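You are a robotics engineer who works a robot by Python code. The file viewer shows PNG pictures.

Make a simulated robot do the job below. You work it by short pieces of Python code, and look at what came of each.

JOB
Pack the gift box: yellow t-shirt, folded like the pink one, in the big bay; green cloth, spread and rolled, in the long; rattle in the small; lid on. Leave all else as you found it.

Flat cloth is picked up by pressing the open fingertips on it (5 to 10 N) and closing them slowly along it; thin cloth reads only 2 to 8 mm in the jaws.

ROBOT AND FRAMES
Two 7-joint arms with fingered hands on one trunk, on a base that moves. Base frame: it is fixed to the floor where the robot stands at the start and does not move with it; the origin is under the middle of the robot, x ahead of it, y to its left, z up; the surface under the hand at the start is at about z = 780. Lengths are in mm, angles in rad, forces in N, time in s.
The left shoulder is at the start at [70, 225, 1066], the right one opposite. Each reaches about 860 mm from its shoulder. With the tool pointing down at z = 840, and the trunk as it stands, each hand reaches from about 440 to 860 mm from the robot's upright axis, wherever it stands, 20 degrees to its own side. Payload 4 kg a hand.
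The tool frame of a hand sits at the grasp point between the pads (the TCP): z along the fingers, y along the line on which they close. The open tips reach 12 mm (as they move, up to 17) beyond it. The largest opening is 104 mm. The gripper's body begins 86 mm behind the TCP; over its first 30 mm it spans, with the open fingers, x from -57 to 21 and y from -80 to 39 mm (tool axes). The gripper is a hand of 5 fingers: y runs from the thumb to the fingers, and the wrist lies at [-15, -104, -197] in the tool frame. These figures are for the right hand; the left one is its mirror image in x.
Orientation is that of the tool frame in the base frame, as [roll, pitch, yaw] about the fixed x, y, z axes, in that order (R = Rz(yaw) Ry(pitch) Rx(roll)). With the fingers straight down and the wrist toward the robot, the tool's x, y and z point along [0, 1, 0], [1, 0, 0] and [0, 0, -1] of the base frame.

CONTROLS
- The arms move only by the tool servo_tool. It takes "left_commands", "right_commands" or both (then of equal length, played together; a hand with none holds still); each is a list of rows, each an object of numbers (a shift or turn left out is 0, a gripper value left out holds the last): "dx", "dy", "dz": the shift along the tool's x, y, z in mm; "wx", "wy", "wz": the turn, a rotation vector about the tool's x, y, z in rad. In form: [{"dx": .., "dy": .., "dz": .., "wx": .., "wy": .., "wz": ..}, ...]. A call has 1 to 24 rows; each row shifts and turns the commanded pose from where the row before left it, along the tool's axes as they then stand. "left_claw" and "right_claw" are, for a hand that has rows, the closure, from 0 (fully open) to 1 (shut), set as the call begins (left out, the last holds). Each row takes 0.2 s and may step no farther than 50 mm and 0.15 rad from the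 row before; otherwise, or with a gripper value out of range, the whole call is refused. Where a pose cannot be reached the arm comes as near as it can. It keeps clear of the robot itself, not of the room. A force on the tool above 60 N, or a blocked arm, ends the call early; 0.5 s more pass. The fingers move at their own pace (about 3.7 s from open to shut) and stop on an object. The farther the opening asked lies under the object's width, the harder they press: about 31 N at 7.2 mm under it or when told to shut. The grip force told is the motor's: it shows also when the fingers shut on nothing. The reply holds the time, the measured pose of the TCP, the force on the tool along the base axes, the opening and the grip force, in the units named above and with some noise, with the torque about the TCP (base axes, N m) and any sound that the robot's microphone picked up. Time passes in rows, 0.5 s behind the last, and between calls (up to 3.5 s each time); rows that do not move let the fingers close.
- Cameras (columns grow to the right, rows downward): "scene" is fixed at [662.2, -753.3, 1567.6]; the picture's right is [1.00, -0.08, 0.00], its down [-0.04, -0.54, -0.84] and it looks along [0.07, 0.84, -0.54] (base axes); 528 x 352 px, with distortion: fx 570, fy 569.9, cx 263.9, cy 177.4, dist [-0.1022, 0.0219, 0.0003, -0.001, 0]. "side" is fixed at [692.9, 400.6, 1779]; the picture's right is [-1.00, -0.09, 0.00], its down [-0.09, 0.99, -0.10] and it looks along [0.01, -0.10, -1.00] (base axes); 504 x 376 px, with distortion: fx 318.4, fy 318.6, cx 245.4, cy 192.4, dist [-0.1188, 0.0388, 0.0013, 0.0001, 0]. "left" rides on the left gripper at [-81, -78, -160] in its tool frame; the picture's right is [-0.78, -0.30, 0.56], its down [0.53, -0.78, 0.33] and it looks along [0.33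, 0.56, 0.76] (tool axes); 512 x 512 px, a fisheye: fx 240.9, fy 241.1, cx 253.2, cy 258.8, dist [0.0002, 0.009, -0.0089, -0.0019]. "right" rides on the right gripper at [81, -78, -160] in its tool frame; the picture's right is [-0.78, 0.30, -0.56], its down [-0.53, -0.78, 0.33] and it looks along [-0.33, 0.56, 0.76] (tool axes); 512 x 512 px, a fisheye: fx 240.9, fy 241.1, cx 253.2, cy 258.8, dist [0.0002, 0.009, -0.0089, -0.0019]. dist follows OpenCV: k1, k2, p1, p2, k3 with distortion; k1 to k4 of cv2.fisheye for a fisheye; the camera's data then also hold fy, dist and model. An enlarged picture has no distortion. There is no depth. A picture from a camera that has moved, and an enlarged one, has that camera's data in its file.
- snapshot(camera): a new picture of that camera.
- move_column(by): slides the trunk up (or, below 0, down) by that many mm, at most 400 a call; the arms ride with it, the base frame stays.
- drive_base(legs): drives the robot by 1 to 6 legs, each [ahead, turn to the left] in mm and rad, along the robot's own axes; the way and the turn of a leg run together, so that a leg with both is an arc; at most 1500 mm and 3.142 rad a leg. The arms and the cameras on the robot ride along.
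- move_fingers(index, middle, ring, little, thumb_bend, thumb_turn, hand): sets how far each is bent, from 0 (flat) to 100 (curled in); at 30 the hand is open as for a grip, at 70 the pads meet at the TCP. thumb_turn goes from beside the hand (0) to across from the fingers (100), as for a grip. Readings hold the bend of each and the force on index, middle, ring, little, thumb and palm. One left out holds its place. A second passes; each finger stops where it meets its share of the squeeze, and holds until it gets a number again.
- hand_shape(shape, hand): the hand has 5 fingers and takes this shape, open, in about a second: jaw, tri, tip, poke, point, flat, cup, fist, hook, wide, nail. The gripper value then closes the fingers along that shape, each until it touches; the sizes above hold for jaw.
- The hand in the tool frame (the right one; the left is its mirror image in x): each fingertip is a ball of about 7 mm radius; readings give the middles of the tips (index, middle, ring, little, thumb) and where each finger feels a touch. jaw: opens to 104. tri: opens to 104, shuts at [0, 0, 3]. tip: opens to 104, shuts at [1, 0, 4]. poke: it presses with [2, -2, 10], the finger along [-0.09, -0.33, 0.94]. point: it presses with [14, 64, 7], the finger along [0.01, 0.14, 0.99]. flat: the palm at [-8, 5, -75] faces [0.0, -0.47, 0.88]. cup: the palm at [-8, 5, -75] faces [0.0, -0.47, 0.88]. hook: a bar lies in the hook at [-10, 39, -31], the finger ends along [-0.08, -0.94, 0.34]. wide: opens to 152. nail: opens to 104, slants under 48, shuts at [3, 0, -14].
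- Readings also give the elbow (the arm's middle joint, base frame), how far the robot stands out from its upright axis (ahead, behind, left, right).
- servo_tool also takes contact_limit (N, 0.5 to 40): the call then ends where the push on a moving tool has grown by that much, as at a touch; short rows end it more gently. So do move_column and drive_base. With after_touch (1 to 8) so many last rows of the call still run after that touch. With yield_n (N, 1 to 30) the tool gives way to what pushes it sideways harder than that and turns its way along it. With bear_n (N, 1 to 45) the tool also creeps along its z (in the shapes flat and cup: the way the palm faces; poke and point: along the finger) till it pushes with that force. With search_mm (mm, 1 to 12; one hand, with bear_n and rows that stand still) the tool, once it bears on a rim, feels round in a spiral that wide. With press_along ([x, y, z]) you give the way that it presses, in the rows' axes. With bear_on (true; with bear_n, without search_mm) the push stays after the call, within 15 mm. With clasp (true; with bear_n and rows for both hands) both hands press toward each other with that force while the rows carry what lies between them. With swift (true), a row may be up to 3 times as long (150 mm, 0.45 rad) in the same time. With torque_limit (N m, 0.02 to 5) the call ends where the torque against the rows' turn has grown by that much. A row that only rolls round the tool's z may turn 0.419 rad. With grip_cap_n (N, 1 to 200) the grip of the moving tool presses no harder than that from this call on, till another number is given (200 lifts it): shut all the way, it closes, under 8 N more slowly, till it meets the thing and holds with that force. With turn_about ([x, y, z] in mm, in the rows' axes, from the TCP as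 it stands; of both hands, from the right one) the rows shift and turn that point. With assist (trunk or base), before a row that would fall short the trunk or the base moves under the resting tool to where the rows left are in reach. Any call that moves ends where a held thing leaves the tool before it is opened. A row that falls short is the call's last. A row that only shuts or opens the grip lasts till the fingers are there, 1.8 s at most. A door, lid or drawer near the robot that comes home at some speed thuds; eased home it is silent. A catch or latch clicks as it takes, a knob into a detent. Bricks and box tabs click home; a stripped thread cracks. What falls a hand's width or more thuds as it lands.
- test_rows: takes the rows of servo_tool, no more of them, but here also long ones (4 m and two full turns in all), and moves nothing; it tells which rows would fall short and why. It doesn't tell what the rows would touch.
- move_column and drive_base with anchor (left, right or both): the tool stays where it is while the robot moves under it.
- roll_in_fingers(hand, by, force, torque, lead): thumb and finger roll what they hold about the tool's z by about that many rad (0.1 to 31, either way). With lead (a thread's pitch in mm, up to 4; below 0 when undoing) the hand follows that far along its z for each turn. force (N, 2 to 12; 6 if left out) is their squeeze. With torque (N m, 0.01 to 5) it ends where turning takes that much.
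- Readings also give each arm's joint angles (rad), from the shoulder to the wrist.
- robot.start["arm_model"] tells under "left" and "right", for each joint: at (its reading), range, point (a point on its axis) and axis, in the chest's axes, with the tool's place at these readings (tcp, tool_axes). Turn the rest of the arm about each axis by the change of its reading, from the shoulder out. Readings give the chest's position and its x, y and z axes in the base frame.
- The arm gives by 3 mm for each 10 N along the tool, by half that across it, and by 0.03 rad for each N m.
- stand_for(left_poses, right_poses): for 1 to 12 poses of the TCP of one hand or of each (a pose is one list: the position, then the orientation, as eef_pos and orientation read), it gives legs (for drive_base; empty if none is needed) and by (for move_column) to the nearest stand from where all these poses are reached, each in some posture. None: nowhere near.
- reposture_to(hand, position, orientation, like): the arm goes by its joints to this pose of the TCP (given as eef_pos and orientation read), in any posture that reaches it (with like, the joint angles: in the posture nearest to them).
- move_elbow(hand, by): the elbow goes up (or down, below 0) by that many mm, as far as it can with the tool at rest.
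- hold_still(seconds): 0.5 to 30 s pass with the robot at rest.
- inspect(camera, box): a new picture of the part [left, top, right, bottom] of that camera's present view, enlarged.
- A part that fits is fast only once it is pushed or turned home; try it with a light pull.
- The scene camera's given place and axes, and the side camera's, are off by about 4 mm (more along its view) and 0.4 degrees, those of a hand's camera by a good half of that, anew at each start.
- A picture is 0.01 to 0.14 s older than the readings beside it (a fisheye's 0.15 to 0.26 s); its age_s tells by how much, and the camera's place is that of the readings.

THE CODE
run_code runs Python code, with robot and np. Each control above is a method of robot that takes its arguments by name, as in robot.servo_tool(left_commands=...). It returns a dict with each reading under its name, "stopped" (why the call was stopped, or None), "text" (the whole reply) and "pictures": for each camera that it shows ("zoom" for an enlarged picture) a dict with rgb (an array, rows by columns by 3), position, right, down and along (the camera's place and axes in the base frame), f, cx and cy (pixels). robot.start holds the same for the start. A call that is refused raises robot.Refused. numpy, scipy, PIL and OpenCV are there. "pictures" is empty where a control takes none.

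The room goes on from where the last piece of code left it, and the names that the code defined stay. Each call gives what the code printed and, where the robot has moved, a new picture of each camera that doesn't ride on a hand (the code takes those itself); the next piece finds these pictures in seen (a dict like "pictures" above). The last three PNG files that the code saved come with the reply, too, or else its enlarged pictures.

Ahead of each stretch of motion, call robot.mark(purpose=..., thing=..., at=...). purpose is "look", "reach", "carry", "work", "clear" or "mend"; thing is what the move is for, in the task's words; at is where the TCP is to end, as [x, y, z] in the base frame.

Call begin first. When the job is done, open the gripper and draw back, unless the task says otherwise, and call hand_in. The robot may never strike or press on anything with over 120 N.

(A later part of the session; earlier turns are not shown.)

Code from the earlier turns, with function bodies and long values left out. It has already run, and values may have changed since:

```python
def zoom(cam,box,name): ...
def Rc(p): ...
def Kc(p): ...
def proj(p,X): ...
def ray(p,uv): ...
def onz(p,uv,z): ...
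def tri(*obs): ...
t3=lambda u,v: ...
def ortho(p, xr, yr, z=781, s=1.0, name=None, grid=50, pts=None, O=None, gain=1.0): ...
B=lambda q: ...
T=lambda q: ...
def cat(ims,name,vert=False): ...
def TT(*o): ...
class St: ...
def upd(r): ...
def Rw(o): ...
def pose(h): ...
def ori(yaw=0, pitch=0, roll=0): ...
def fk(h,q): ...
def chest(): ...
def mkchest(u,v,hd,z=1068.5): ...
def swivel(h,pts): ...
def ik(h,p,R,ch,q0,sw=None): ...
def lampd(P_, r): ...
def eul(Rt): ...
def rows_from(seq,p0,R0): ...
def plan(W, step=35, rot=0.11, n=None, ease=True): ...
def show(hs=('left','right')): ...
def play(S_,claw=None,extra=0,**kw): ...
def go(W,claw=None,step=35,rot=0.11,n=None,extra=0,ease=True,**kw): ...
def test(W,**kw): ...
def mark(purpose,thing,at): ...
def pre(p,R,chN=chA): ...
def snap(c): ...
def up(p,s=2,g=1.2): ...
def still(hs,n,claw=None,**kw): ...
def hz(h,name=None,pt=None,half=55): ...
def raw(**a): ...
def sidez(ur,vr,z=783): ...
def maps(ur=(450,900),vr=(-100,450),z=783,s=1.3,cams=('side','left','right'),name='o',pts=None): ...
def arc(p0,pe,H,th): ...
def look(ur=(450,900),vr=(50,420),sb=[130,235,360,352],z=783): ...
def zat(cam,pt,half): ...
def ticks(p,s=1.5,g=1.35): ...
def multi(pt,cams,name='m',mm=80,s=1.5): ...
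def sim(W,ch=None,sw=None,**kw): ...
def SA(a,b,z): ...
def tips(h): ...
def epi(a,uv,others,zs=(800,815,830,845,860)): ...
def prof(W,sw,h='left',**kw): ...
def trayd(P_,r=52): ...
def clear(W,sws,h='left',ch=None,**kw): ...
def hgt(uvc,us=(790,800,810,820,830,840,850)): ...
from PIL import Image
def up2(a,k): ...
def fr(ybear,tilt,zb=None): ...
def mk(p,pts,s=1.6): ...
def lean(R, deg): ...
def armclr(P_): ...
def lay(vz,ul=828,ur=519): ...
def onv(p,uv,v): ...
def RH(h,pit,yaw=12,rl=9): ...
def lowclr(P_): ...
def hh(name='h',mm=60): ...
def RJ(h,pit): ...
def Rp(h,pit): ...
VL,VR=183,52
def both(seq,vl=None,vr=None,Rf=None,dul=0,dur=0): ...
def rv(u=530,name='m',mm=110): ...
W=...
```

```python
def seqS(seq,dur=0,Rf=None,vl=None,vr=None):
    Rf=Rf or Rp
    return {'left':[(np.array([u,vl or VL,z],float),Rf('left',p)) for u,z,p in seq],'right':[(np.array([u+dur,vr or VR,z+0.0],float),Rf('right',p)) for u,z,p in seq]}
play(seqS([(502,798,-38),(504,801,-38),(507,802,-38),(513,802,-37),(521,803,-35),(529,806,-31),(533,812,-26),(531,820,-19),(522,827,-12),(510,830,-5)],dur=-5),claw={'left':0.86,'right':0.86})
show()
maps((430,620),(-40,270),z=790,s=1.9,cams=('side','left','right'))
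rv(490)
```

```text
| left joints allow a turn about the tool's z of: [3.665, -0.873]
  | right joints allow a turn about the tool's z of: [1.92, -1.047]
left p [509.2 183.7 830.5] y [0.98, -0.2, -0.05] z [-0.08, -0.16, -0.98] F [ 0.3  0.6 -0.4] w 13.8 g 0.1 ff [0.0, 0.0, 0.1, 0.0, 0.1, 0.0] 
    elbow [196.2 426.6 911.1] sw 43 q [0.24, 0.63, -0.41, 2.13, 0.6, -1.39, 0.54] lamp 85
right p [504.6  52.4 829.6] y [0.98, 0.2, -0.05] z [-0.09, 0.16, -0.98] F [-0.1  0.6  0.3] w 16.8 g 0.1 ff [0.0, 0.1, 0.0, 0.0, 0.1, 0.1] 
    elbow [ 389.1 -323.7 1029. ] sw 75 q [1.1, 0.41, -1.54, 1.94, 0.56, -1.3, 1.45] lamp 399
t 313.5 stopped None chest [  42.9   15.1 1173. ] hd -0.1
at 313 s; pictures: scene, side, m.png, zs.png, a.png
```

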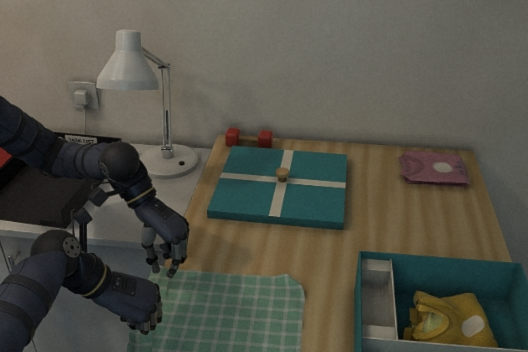

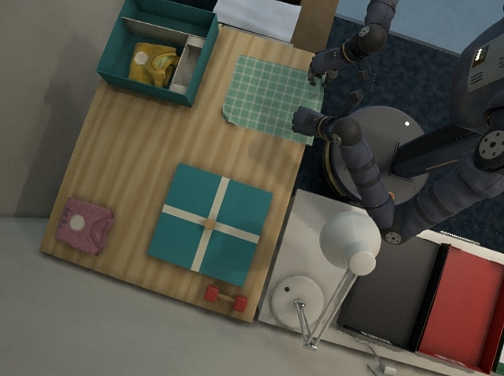

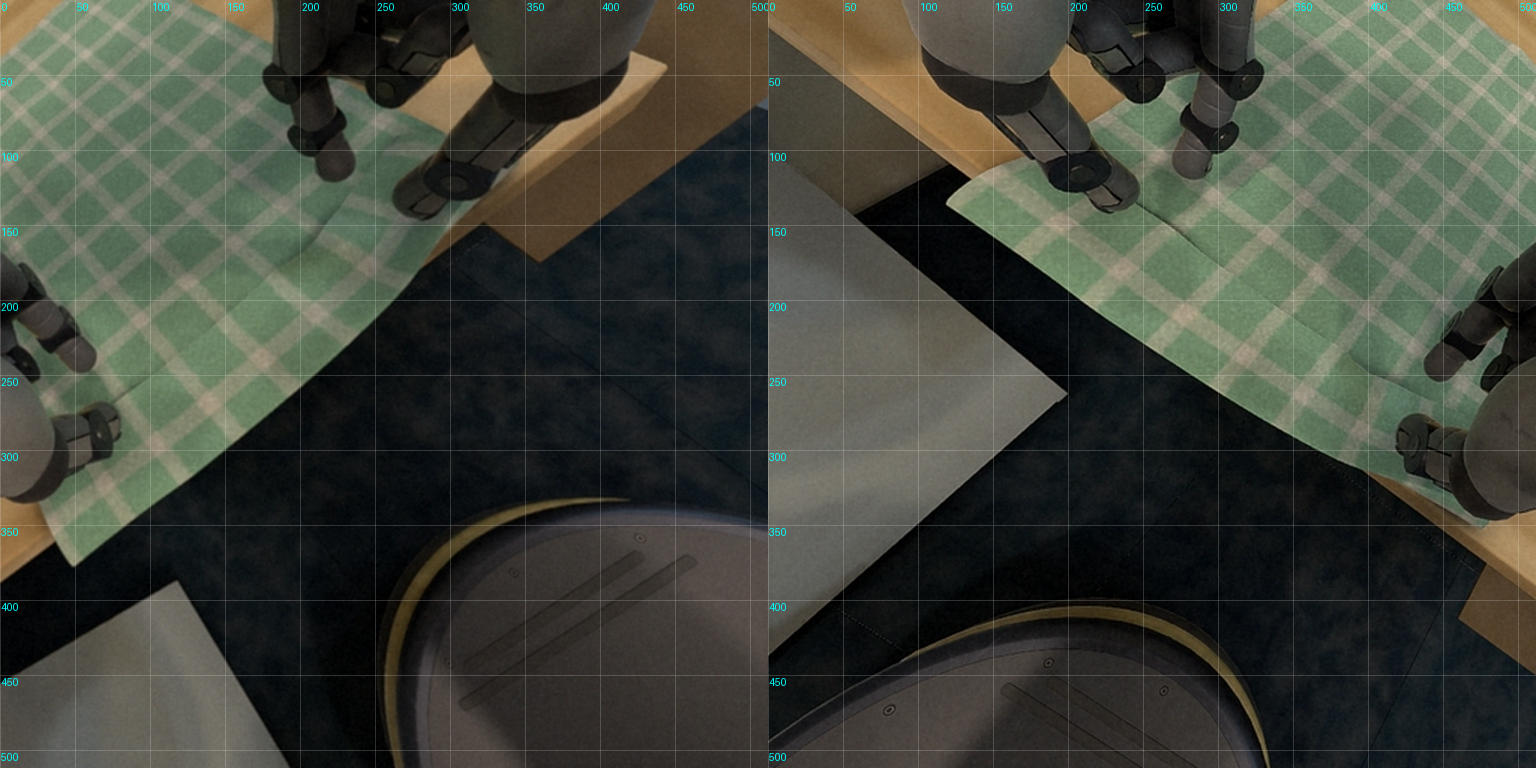

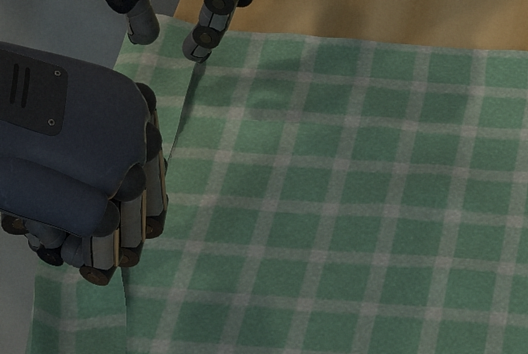

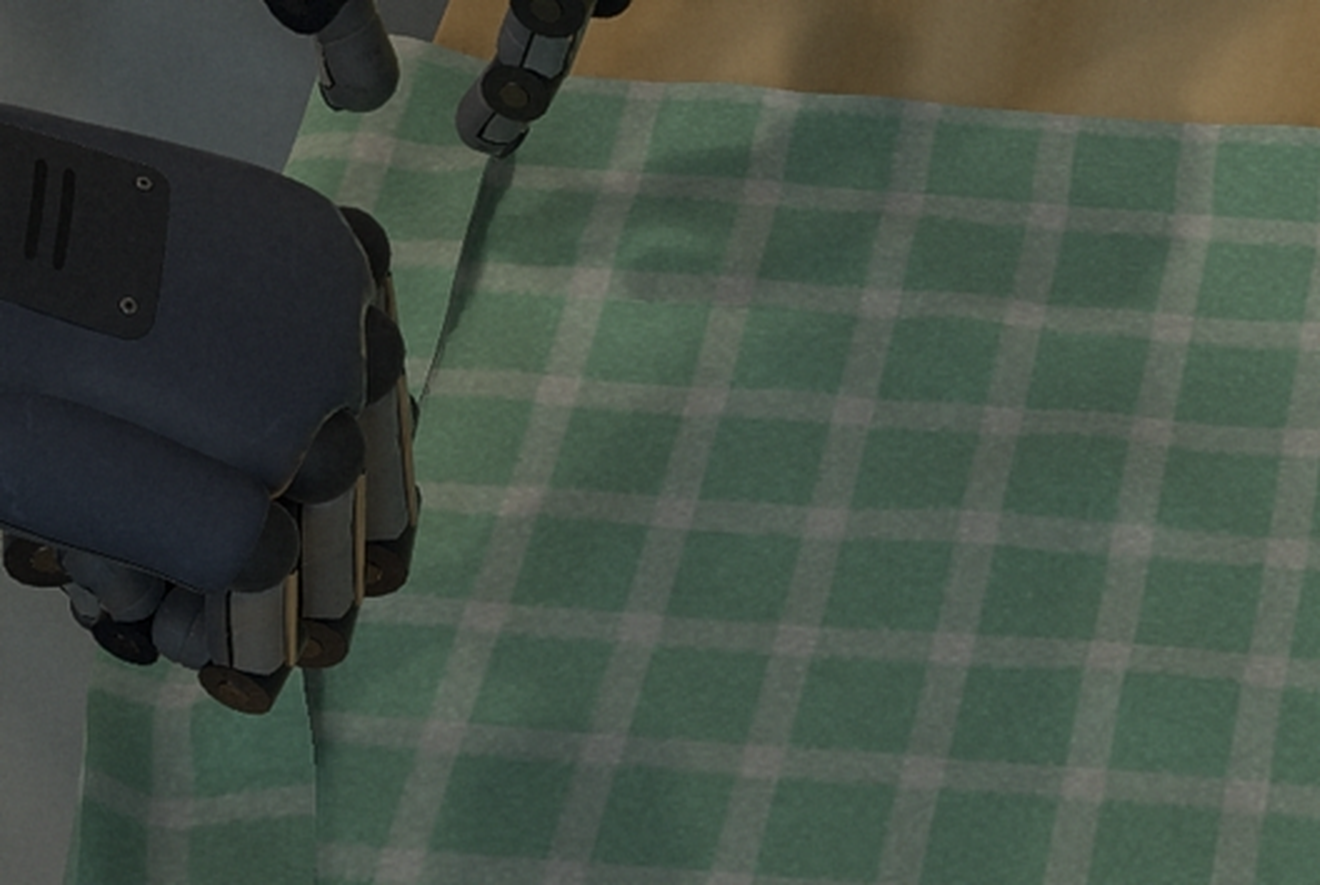

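```python
maps((430,620),(-40,270),z=790,s=1.9,cams=('side','left','right'))
```

```text
at 313 s; pictures: o.png
```

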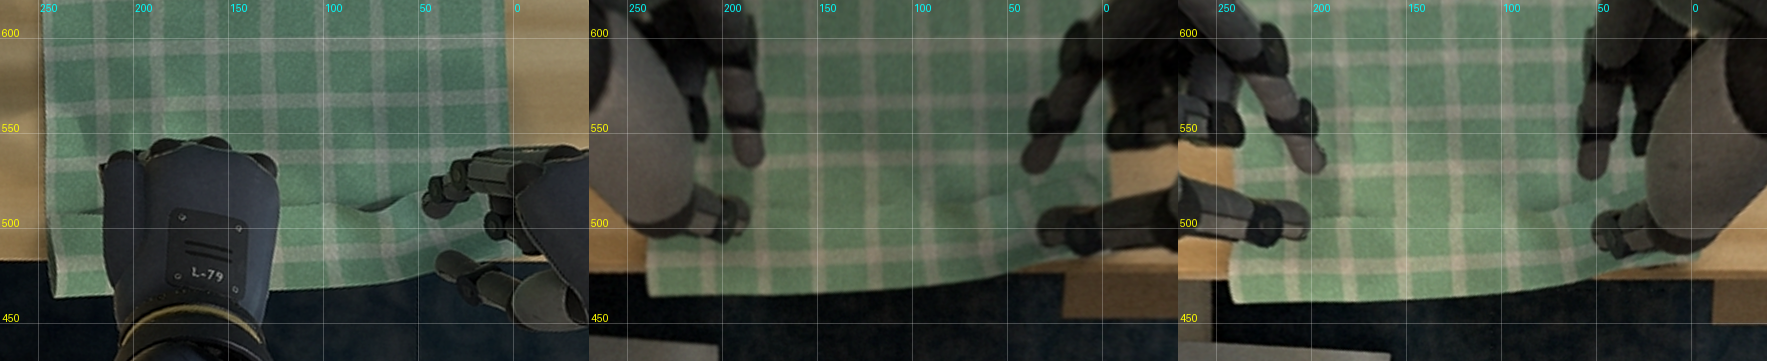

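```python
mark('reach','green cloth',(475,62,791))
VL,VR=190,62
W=both([(478,821,15),(466,797,32),(475,787.5,36),(493.3,787.3,36)])
clear(W,[35,45,55])
go(W,claw={'left':0.52,'right':0.52},rot=0.12,n=12)
show(); print(tips('left')[[0,4]],tips('right')[[0,4]])
hh(mm=60)
```

```text
sw,lamp,low,-err [(35, 106.0, 47.0, -0.0), (45, 87.0, 67.0, -0.0), (55, 62.0, 76.0, -0.0)] q [-0.25, 0.75, -0.52, 2.13, -0.67, -0.51, 1.23]
  | left joints allow a turn about the tool's z of: [1.047, -0.524]
  | right joints allow a turn about the tool's z of: [1.571, -2.094]
left p [493.8 190.1 786.9] y [0.77, -0.21, 0.6] z [0.58, -0.15, -0.8] F [ 0.5 -0.3  0.5] w 47.8 g 0.1 ff [0.0, 0.0, 0.0, 0.1, 0.1, 0.1] 
    elbow [ 19.8 386.4 888. ] sw 35 q [-0.39, 0.48, -0.26, 2.12, -0.22, -0.36, 0.56] lamp 202
right p [494.1  61.6 787.4] y [0.77, 0.21, 0.6] z [0.58, 0.15, -0.8] F [ 1.  -0.7  1.5] w 49.3 g 0.0 ff [0.1, 0.0, 0.0, 0.1, 0.0, 0.0] 
    elbow [ 359.  -297.4  967. ] sw 74 q [0.9, 0.32, -1.92, 1.91, -0.54, -1.48, 1.79] lamp 424
t 316.3 stopped None chest [  43.4   15.1 1172.8] hd -0.1
[[521.1 183.1 802.9]
 [470.6 196.3 765.8]] [[521.3  68.6 803.6]
 [469.9  55.4 764.8]]
at 316 s; pictures: scene, side, h.png
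```

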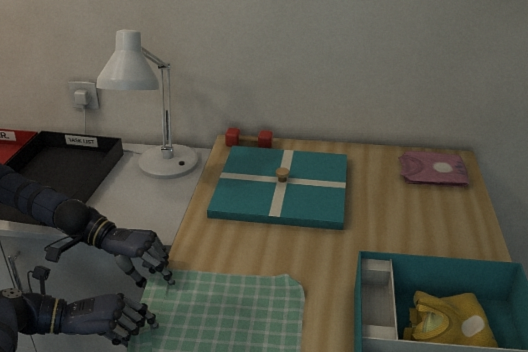

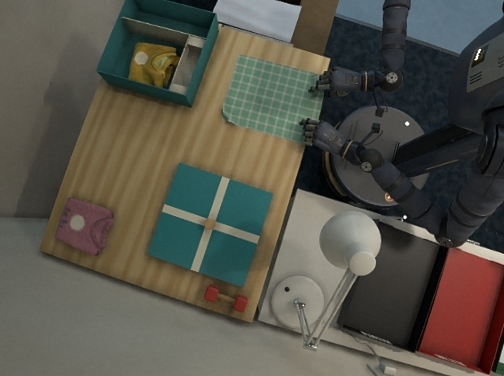

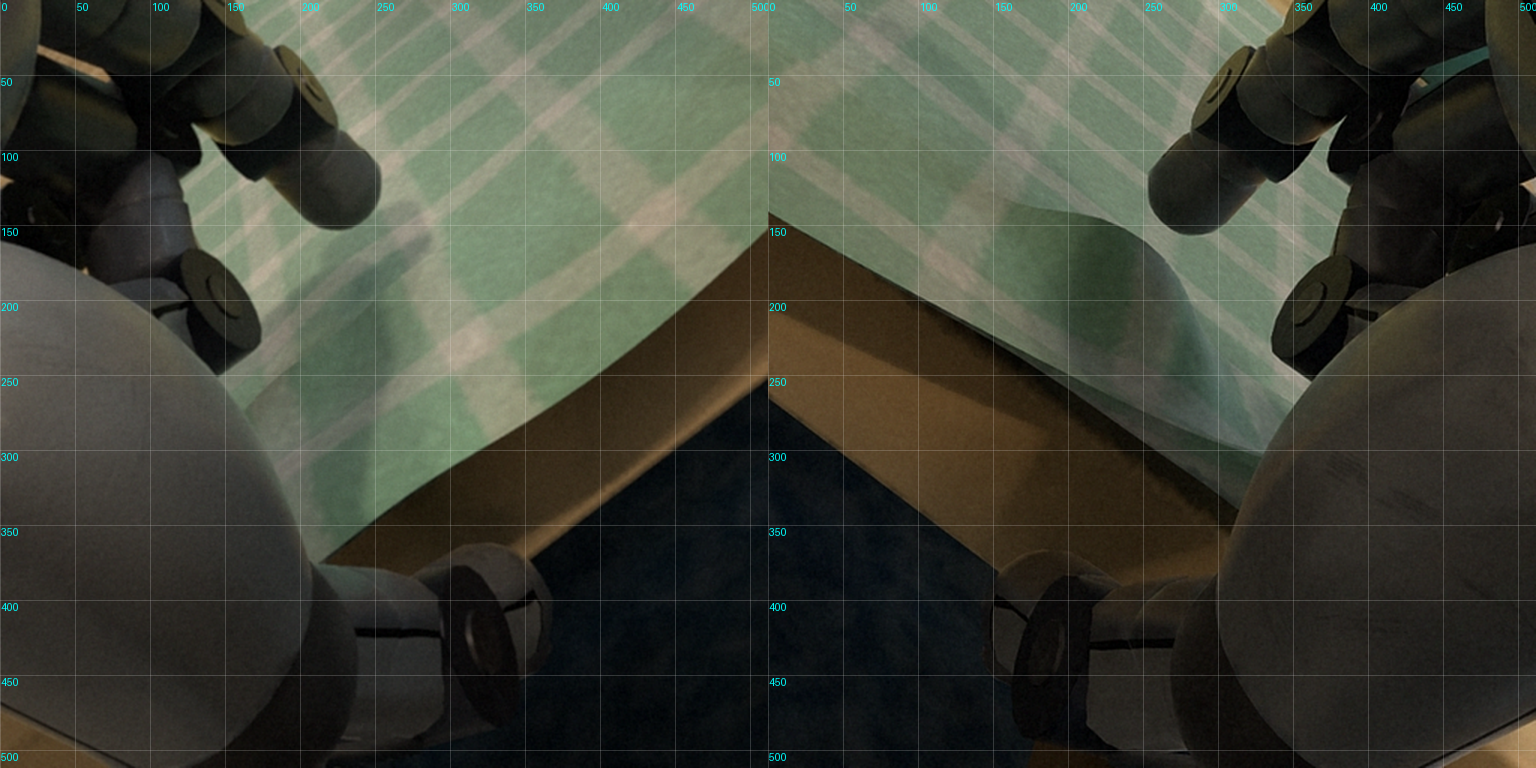

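```python
dk=[58.4,52.8,47.2,41.6,36,30.4,24.8,19.2,14,14]
iR=[(516,810),(508,811),(502,803),(499,795),(496.5,792.5),(493.5,792.5),(490,792.5),(485.5,792.5),(481.5,792.7),(481.5,793)]
iL=[(516,803),(511.5,802),(507,801),(503,799.5),(498.5,797.5),(494,795.5),(490,794.5),(485.5,794),(481.5,794),(481.5,794)]
def tcpI(I,dk,v,h,p=36):
    c,s=np.cos(np.radians(p))*.97,np.sin(np.radians(p))
    return [(np.array([u-(c*d/2+3.4*s),v,z-(s*d/2-3.4*c)]),Rp(h,p)) for (u,z),d in zip(I,dk)]
play({'left':tcpI(iL,dk,VL,'left'),'right':tcpI(iR,dk,VR,'right')},claw={'left':1.0,'right':1.0},grip_cap_n=10,extra=1)
show(); print(tips('left')[[0,4]],tips('right')[[0,4]])
hh(mm=50)
maps((430,620),(-40,270),z=790,s=1.9,cams=('side',))
```

```text
| left joints allow a turn about the tool's z of: [1.047, -0.524]
  | right joints allow a turn about the tool's z of: [1.571, -2.094]
left p [474.  189.9 792.9] y [0.77, -0.21, 0.6] z [0.58, -0.16, -0.8] F [ 0.7 -0.1 -0.4] w 0.0 g 9.9 ff [0.0, 0.0, 0.0, 0.0, 0.1, 0.1] 
    elbow [  0.5 385.4 895. ] sw 35 q [-0.46, 0.47, -0.24, 2.18, -0.24, -0.36, 0.56] lamp 204
right p [473.7  62.2 791.6] y [0.77, 0.21, 0.6] z [0.58, 0.15, -0.8] F [ 2.9 -1.7  0.8] w 0.0 g 9.7 ff [0.0, 0.0, 0.0, 0.1, 0.1, 0.0] 
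    elbow [ 354.7 -296.2  962. ] sw 72 q [0.88, 0.32, -1.94, 1.96, -0.56, -1.54, 1.78] lamp 424
t 318.9 stopped None chest [  43.2   15.  1172.7] hd -0.1
[[479.8 185.8 792.5]
 [468.8 190.5 785.1]] [[477.   66.6 789.9]
 [468.   60.7 781.8]]
at 319 s; pictures: scene, side, h.png, o.png
```

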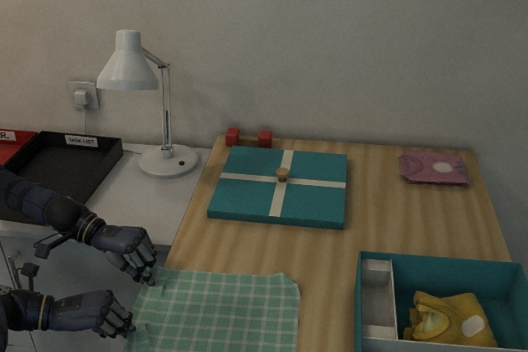

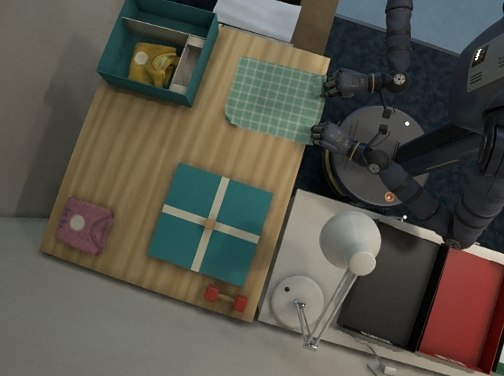

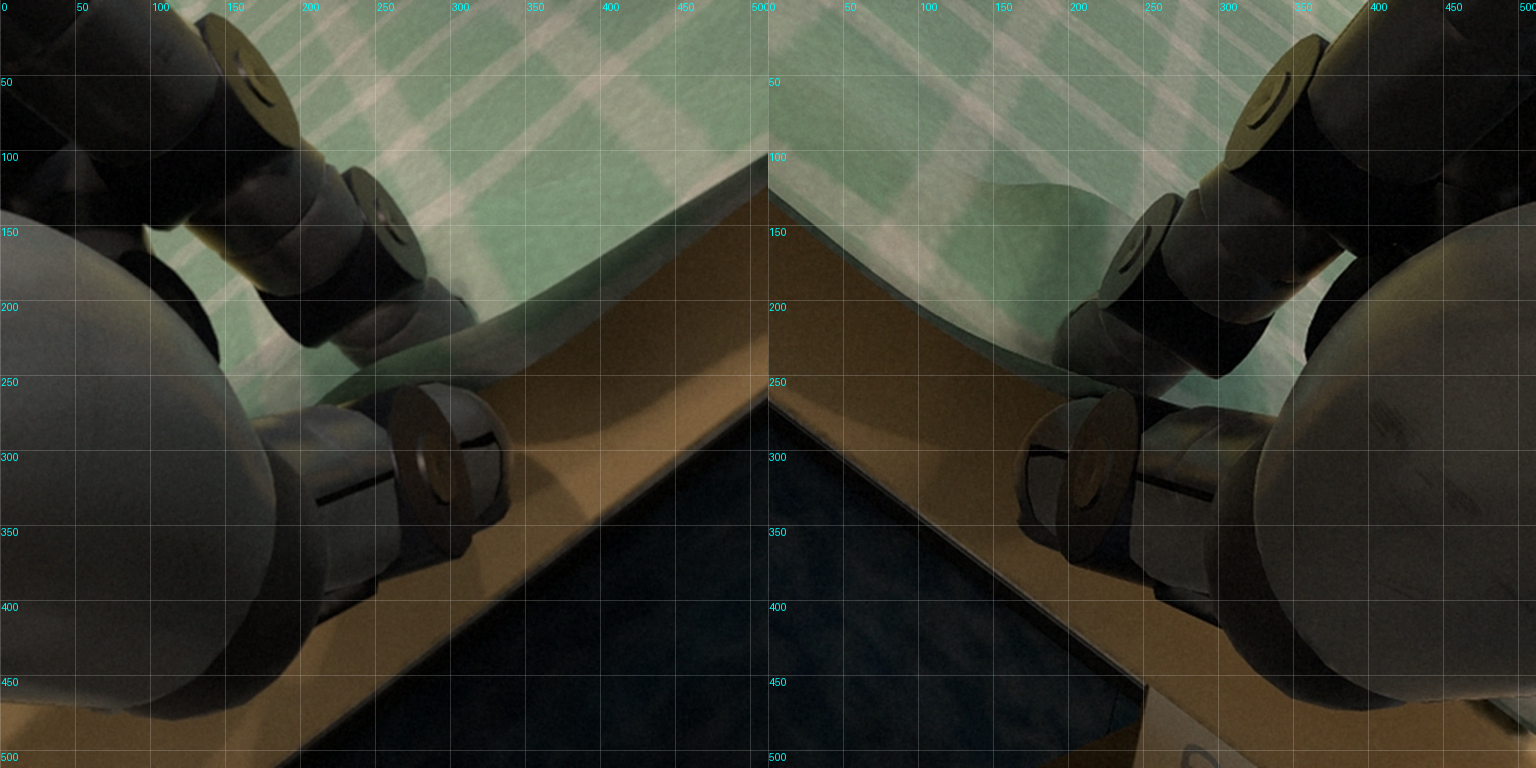

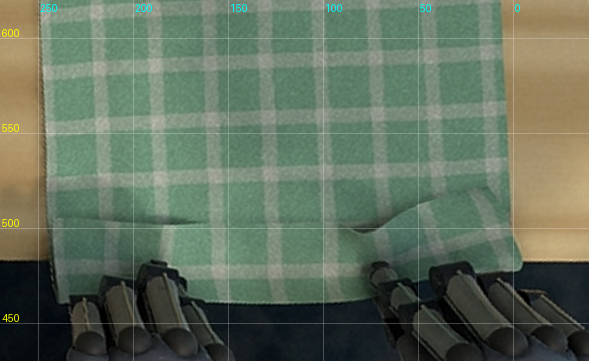

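```python
mark('work','green cloth',(537,62,803))
W=both([(479,809,24),(497,824,0),(522,822,-24),(537,803,-38)])
go(W,rot=0.135)
show()
maps((450,640),(-40,270),z=795,s=1.9,cams=('side','left','right'))
multi((525,125,795),['left','right'],'m',mm=110,s=1.5)
```

```text
| left joints allow a turn about the tool's z of: [1.745, -2.094]
  | right joints allow a turn about the tool's z of: [1.396, -1.571]
left p [536.5 189.  803.2] y [0.79, -0.21, -0.58] z [-0.61, -0.16, -0.78] F [-0.5  0.6 -0.2] w 0.0 g 9.9 ff [0.0, 0.1, 0.0, 0.0, 0.0, 0.0] 
    elbow [301.6 382.4 937. ] sw 41 q [0.62, 0.48, -0.54, 1.53, 0.94, -1.74, 0.46] lamp 80
right p [536.8  62.2 803.7] y [0.79, 0.21, -0.57] z [-0.61, 0.16, -0.78] F [-0.1  2.2  0.2] w 0.0 g 10.0 ff [0.0, 0.0, 0.0, 0.0, 0.0, 0.0] 
    elbow [ 409.9 -267.2 1036. ] sw 73 q [1.14, 0.23, -1.42, 1.32, 1.29, -1.3, 0.97] lamp 429
t 322.0 stopped None chest [  42.8   15.  1171.6] hd -0.1
at 325 s; pictures: scene, side, o.png, m.png
```

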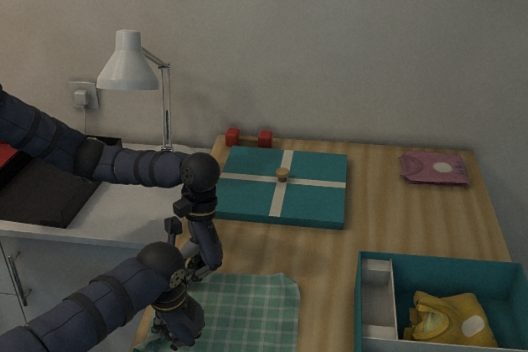

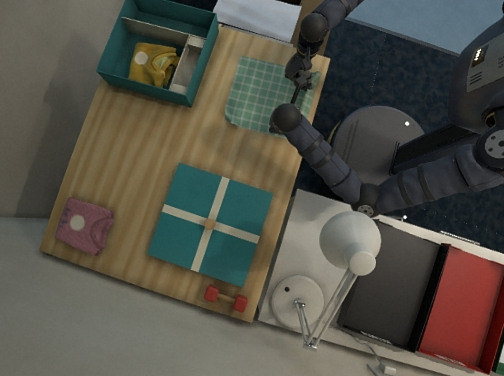

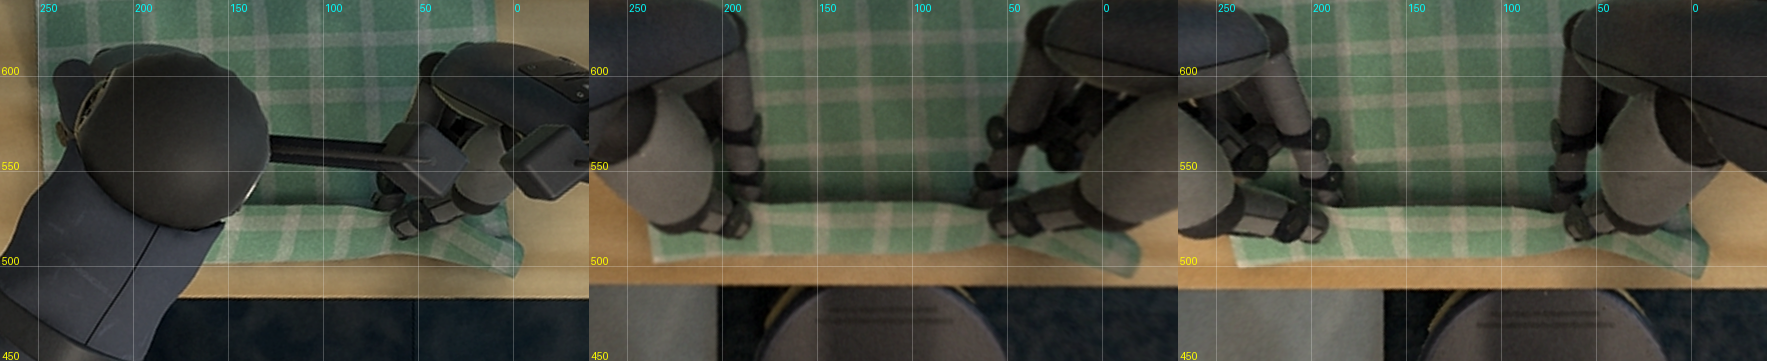

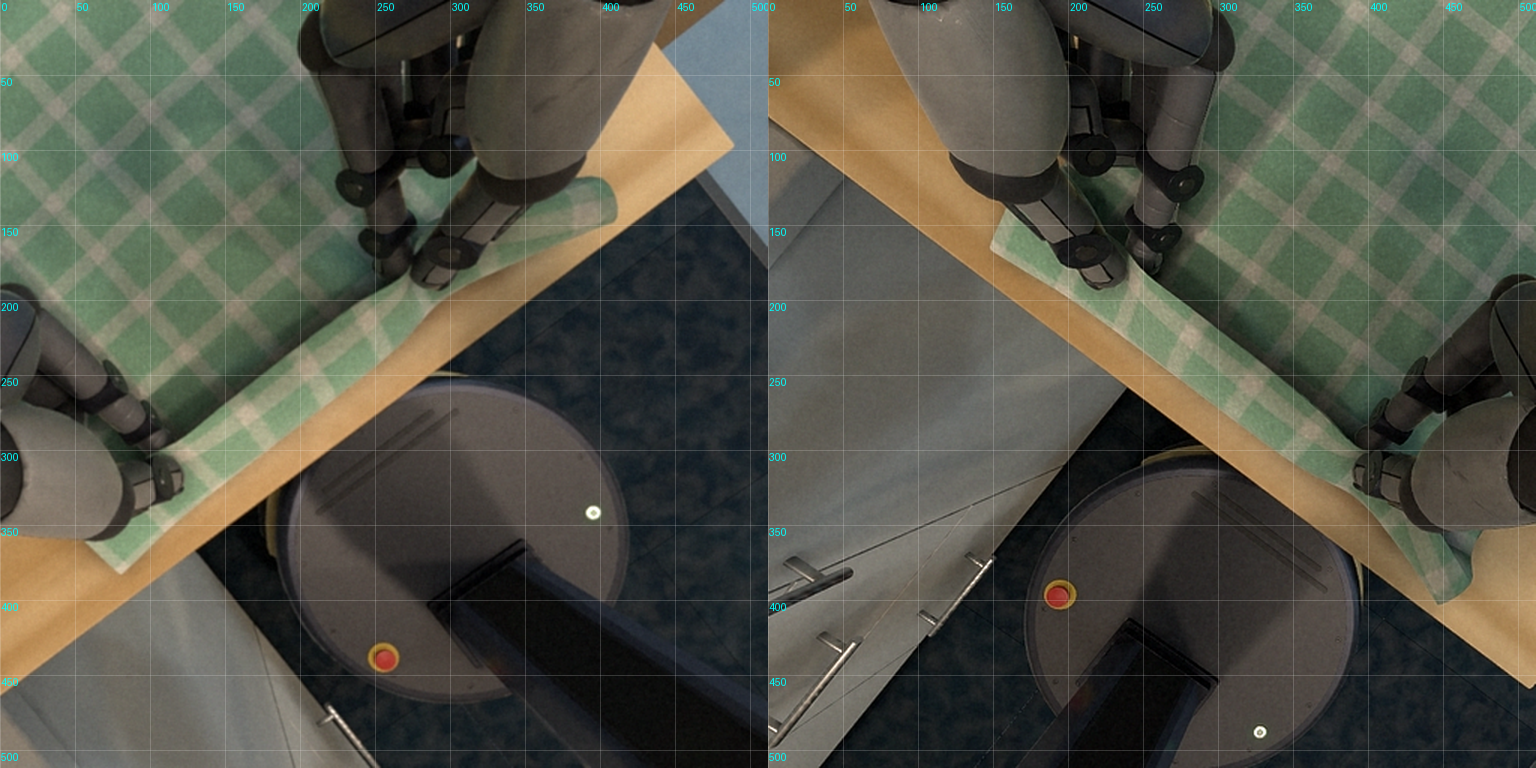

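```python
multi((520,25,800),['left','right','side'],'m',mm=50,s=1.2)
Image.fromarray(up2(zoom('scene',[118,300,196,352],'zs')['rgb'],2.5)).save('a.png')
```

```text
at 331 s; pictures: m.png, zs.png, a.png
```

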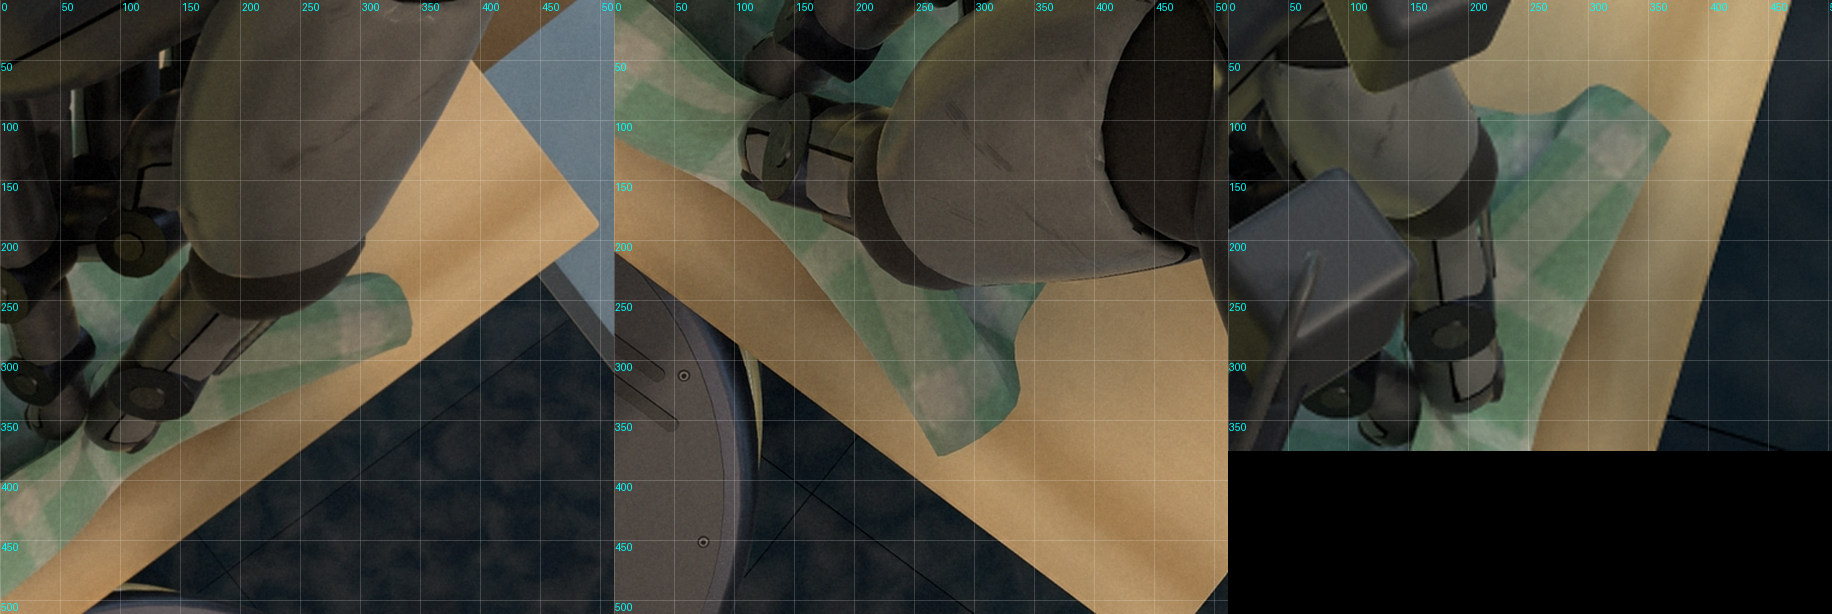

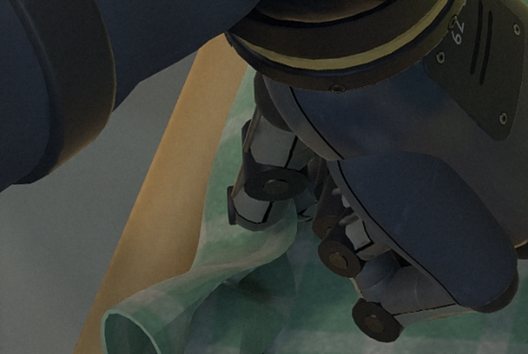

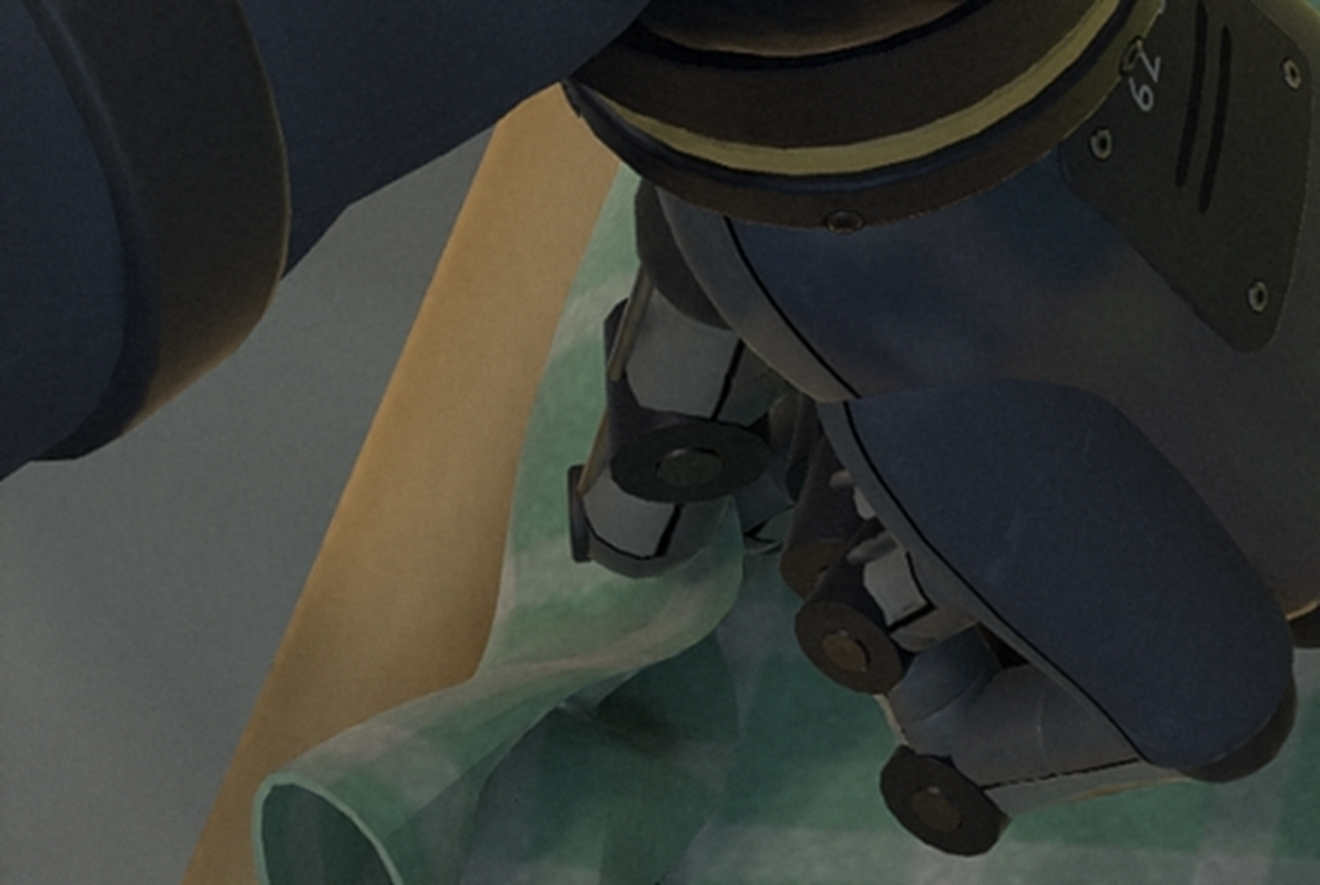

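```python
W={'left':[((543,VL,815),Rp('left',-38)),((552,VL,817),Rp('left',-38)),((548,VL,802),Rp('left',-38))],
   'right':[((548,VR-3,830),RH('right',-38,yaw=24,rl=9)),((570,VR-3,828),RH('right',-40,yaw=30,rl=9)),((556,VR-1,803),RH('right',-38,yaw=20,rl=9))]}
print(test(W)['text'][:60])
go(W,step=12,n=9)
show()
maps((450,640),(-40,270),z=795,s=1.9,cams=('side','left','right'))
Image.fromarray(up2(zoom('scene',[118,292,208,352],'zs')['rgb'],2.5)).save('a.png')
```

```text
6 rows: every row is in reach
left fingertips at the last pose, as now bent (base frame): [[576.0, 68.0, 796.0], [613.0, 83.0, 846.0], [620.0, 100.0, 848.0], [626.0, 111.0, 850.0], [567.0, 76.0, 803.0]]
right fingertips at the last pose, as now bent (base frame): [[556.0, -50.0, 800.0], [588.0, -80.0, 846.0], [590.0, -99.0, 847.0], [591.0, -111.0, 849.0], [547.0, -58.0, 803.0]]
every row is in reach
left fingertips at the last pose, as n
  | left joints allow a turn about the tool's z of: [1.571, -2.094]
  | right joints allow a turn about the tool's z of: [1.396, -1.222]
left p [548.2 189.3 801.2] y [0.79, -0.21, -0.58] z [-0.61, -0.16, -0.78] F [ 0.2 -0.9  1.1] w 0.0 g 9.9 ff [0.1, 0.0, 0.0, 0.1, 0.1, 0.0] 
    elbow [308.7 377.8 941. ] sw 41 q [0.65, 0.46, -0.55, 1.48, 0.93, -1.73, 0.43] lamp 77
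right p [556.7  61.6 802.8] y [0.77, 0.34, -0.54] z [-0.61, 0.16, -0.78] F [ 0.3  4.5 -0.7] w 0.0 g 10.4 ff [0.0, 0.0, 0.0, 0.1, 0.0, 0.1] 
    elbow [ 410.3 -264.1 1035. ] sw 72 q [1.13, 0.22, -1.39, 1.22, 1.36, -1.24, 0.74] lamp 452
t 335.6 stopped None chest [  43.4   15.1 1172.5] hd -0.1
at 336 s; pictures: scene, side, o.png, zs.png, a.png
```

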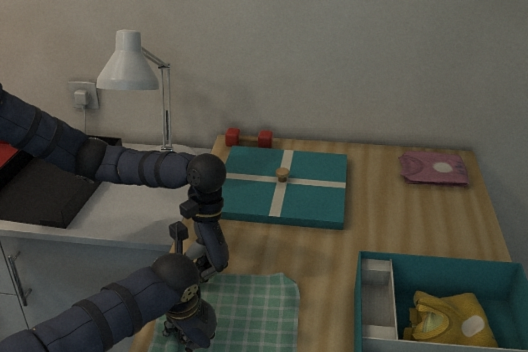

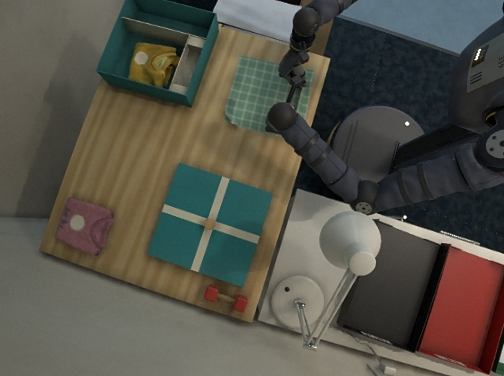

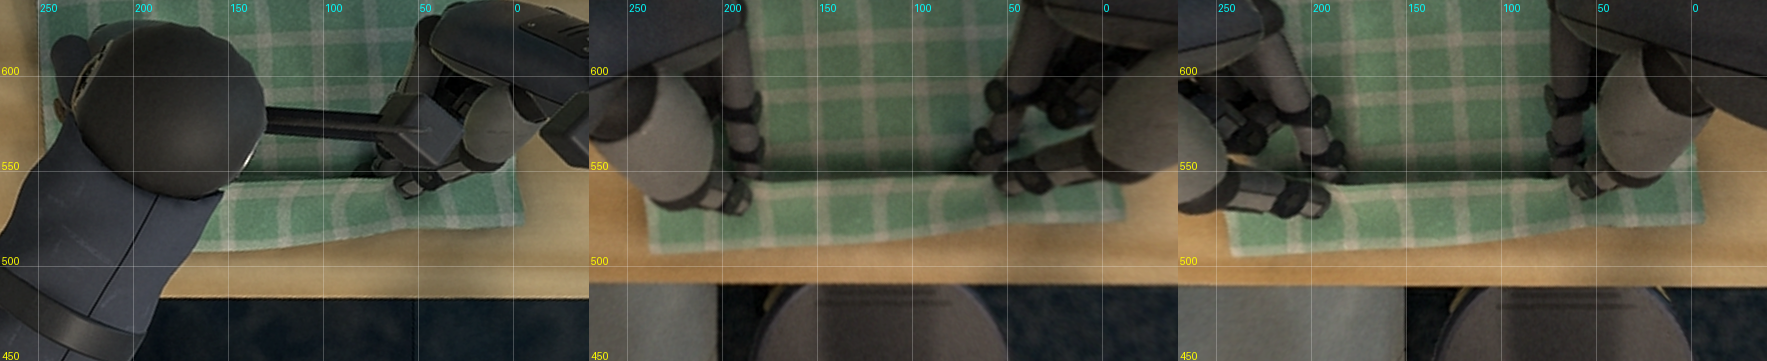

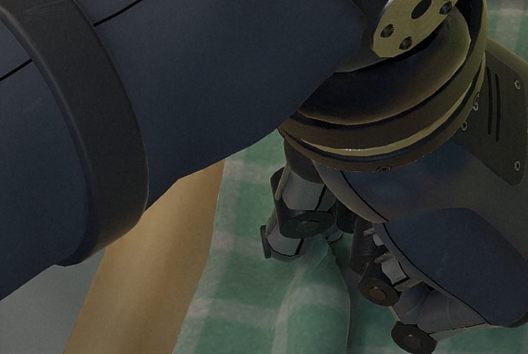

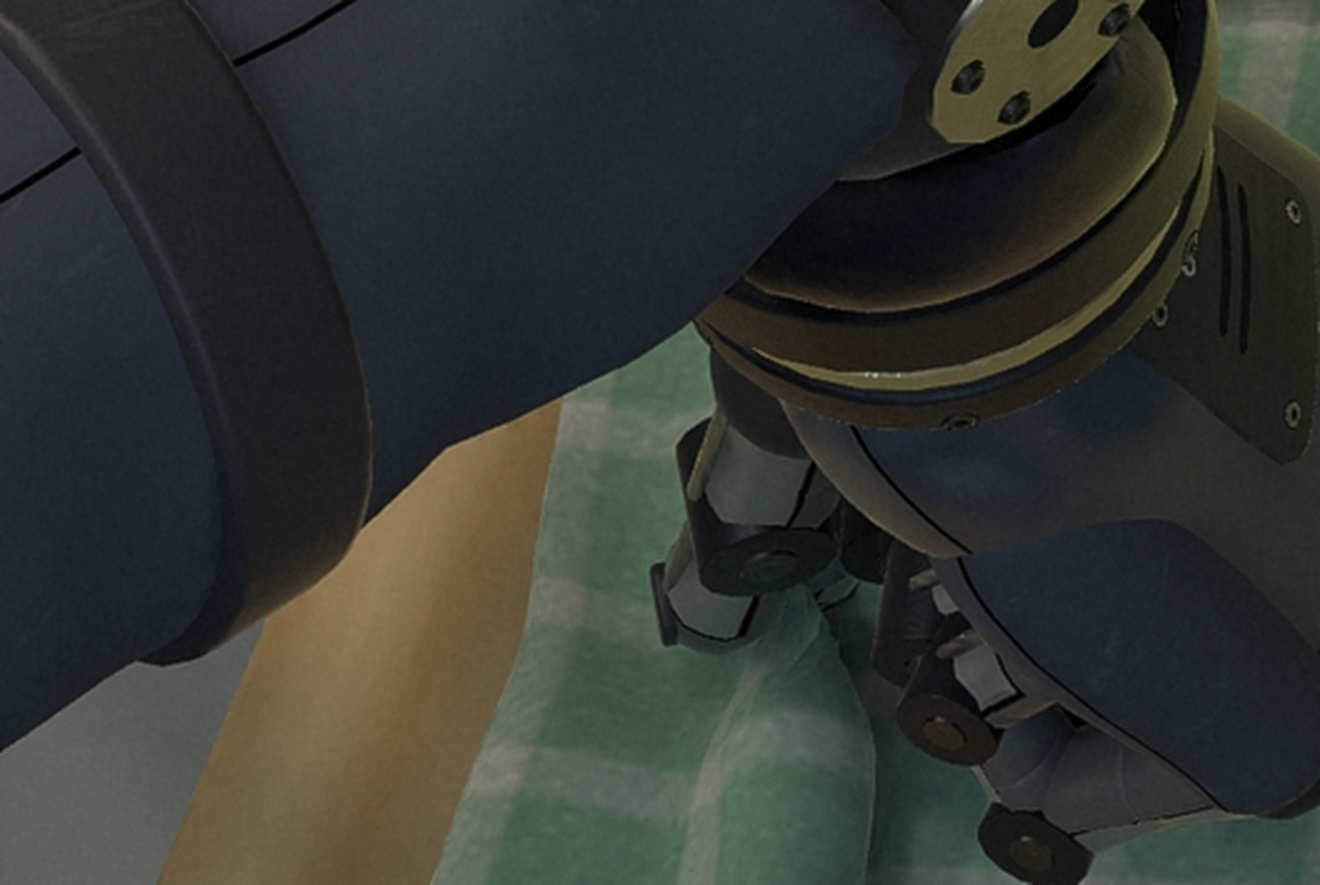

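```python
def zpress(h,zi=791):
    return pose(h)[0][2]-(tips(h)[0][2]-zi)
zl,zr=zpress('left'),zpress('right'); print(zl,zr)
W={'left':[((546,VL,zl),Rp('left',-38)),((506,VL,zl),Rp('left',-38))],
   'right':[((553,VR,zr),RH('right',-38,yaw=18,rl=9)),((505,VR,zr),Rp('right',-38))]}
go(W,step=10)
show()
play(seqS([(506,800,-38),(508,803,-38),(512,805,-37),(518,807,-35),(524,811,-31),(527,818,-25),(523,825,-18),(513,829,-10),(500,829,-2),(487,826,6)]),claw={'left':0.8,'right':0.8})
show()
maps((430,620),(-40,270),z=792,s=1.9,cams=('side','left','right'))
Image.fromarray(up2(zoom('scene',[110,262,246,352],'zs')['rgb'],2.5)).save('a.png')
```

```text
796.6564163346175 794.3530381030381
  | left joints allow a turn about the tool's z of: [1.92, -2.443]
  | right joints allow a turn about the tool's z of: [1.571, -1.92]
left p [506.4 190.1 797.5] y [0.79, -0.2, -0.57] z [-0.6, -0.15, -0.78] F [-0.1 -2.1  1.4] w 0.0 g 10.1 ff [0.1, 0.0, 0.0, 0.0, 0.0, 0.0] 
    elbow [277.4 395.7 928. ] sw 42 q [0.54, 0.52, -0.52, 1.66, 0.93, -1.74, 0.51] lamp 82
right p [504.4  61.1 794.9] y [0.79, 0.21, -0.58] z [-0.61, 0.16, -0.78] F [2.  5.3 0.5] w 0.0 g 10.0 ff [0.1, 0.1, 0.0, 0.0, 0.0, 0.1] 
    elbow [ 402.8 -282.  1027.9] sw 73 q [1.11, 0.28, -1.44, 1.46, 1.24, -1.29, 1.07] lamp 419
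t 337.5 stopped None chest [  42.9   15.  1172.5] hd -0.1
  | left joints allow a turn about the tool's z of: [4.014, -1.396]
  | right joints allow a turn about the tool's z of: [1.571, -1.396]
left p [486.5 191.1 825.9] y [0.97, -0.2, 0.14] z [0.11, -0.16, -0.98] F [ 1.5  0.4 -0.4] w 20.3 g 0.1 ff [0.0, 0.0, 0.1, 0.0, 0.0, 0.0] 
    elbow [140.5 453.7 919. ] sw 49 q [0.03, 0.73, -0.4, 2.27, 0.41, -1.15, 0.6] lamp 97
right p [486.6  62.5 825.4] y [0.97, 0.2, 0.13] z [0.1, 0.16, -0.98] F [-0.2  0.5  1.6] w 21.8 g 0.1 ff [0.1, 0.0, 0.0, 0.0, 0.1, 0.0] 
    elbow [ 390.  -313.3 1023. ] sw 77 q [1.09, 0.38, -1.68, 2.04, 0.26, -1.38, 1.62] lamp 388
t 340.0 stopped None chest [  42.8   15.2 1172.8] hd -0.1
at 340 s; pictures: scene, side, o.png, zs.png, a.png
```

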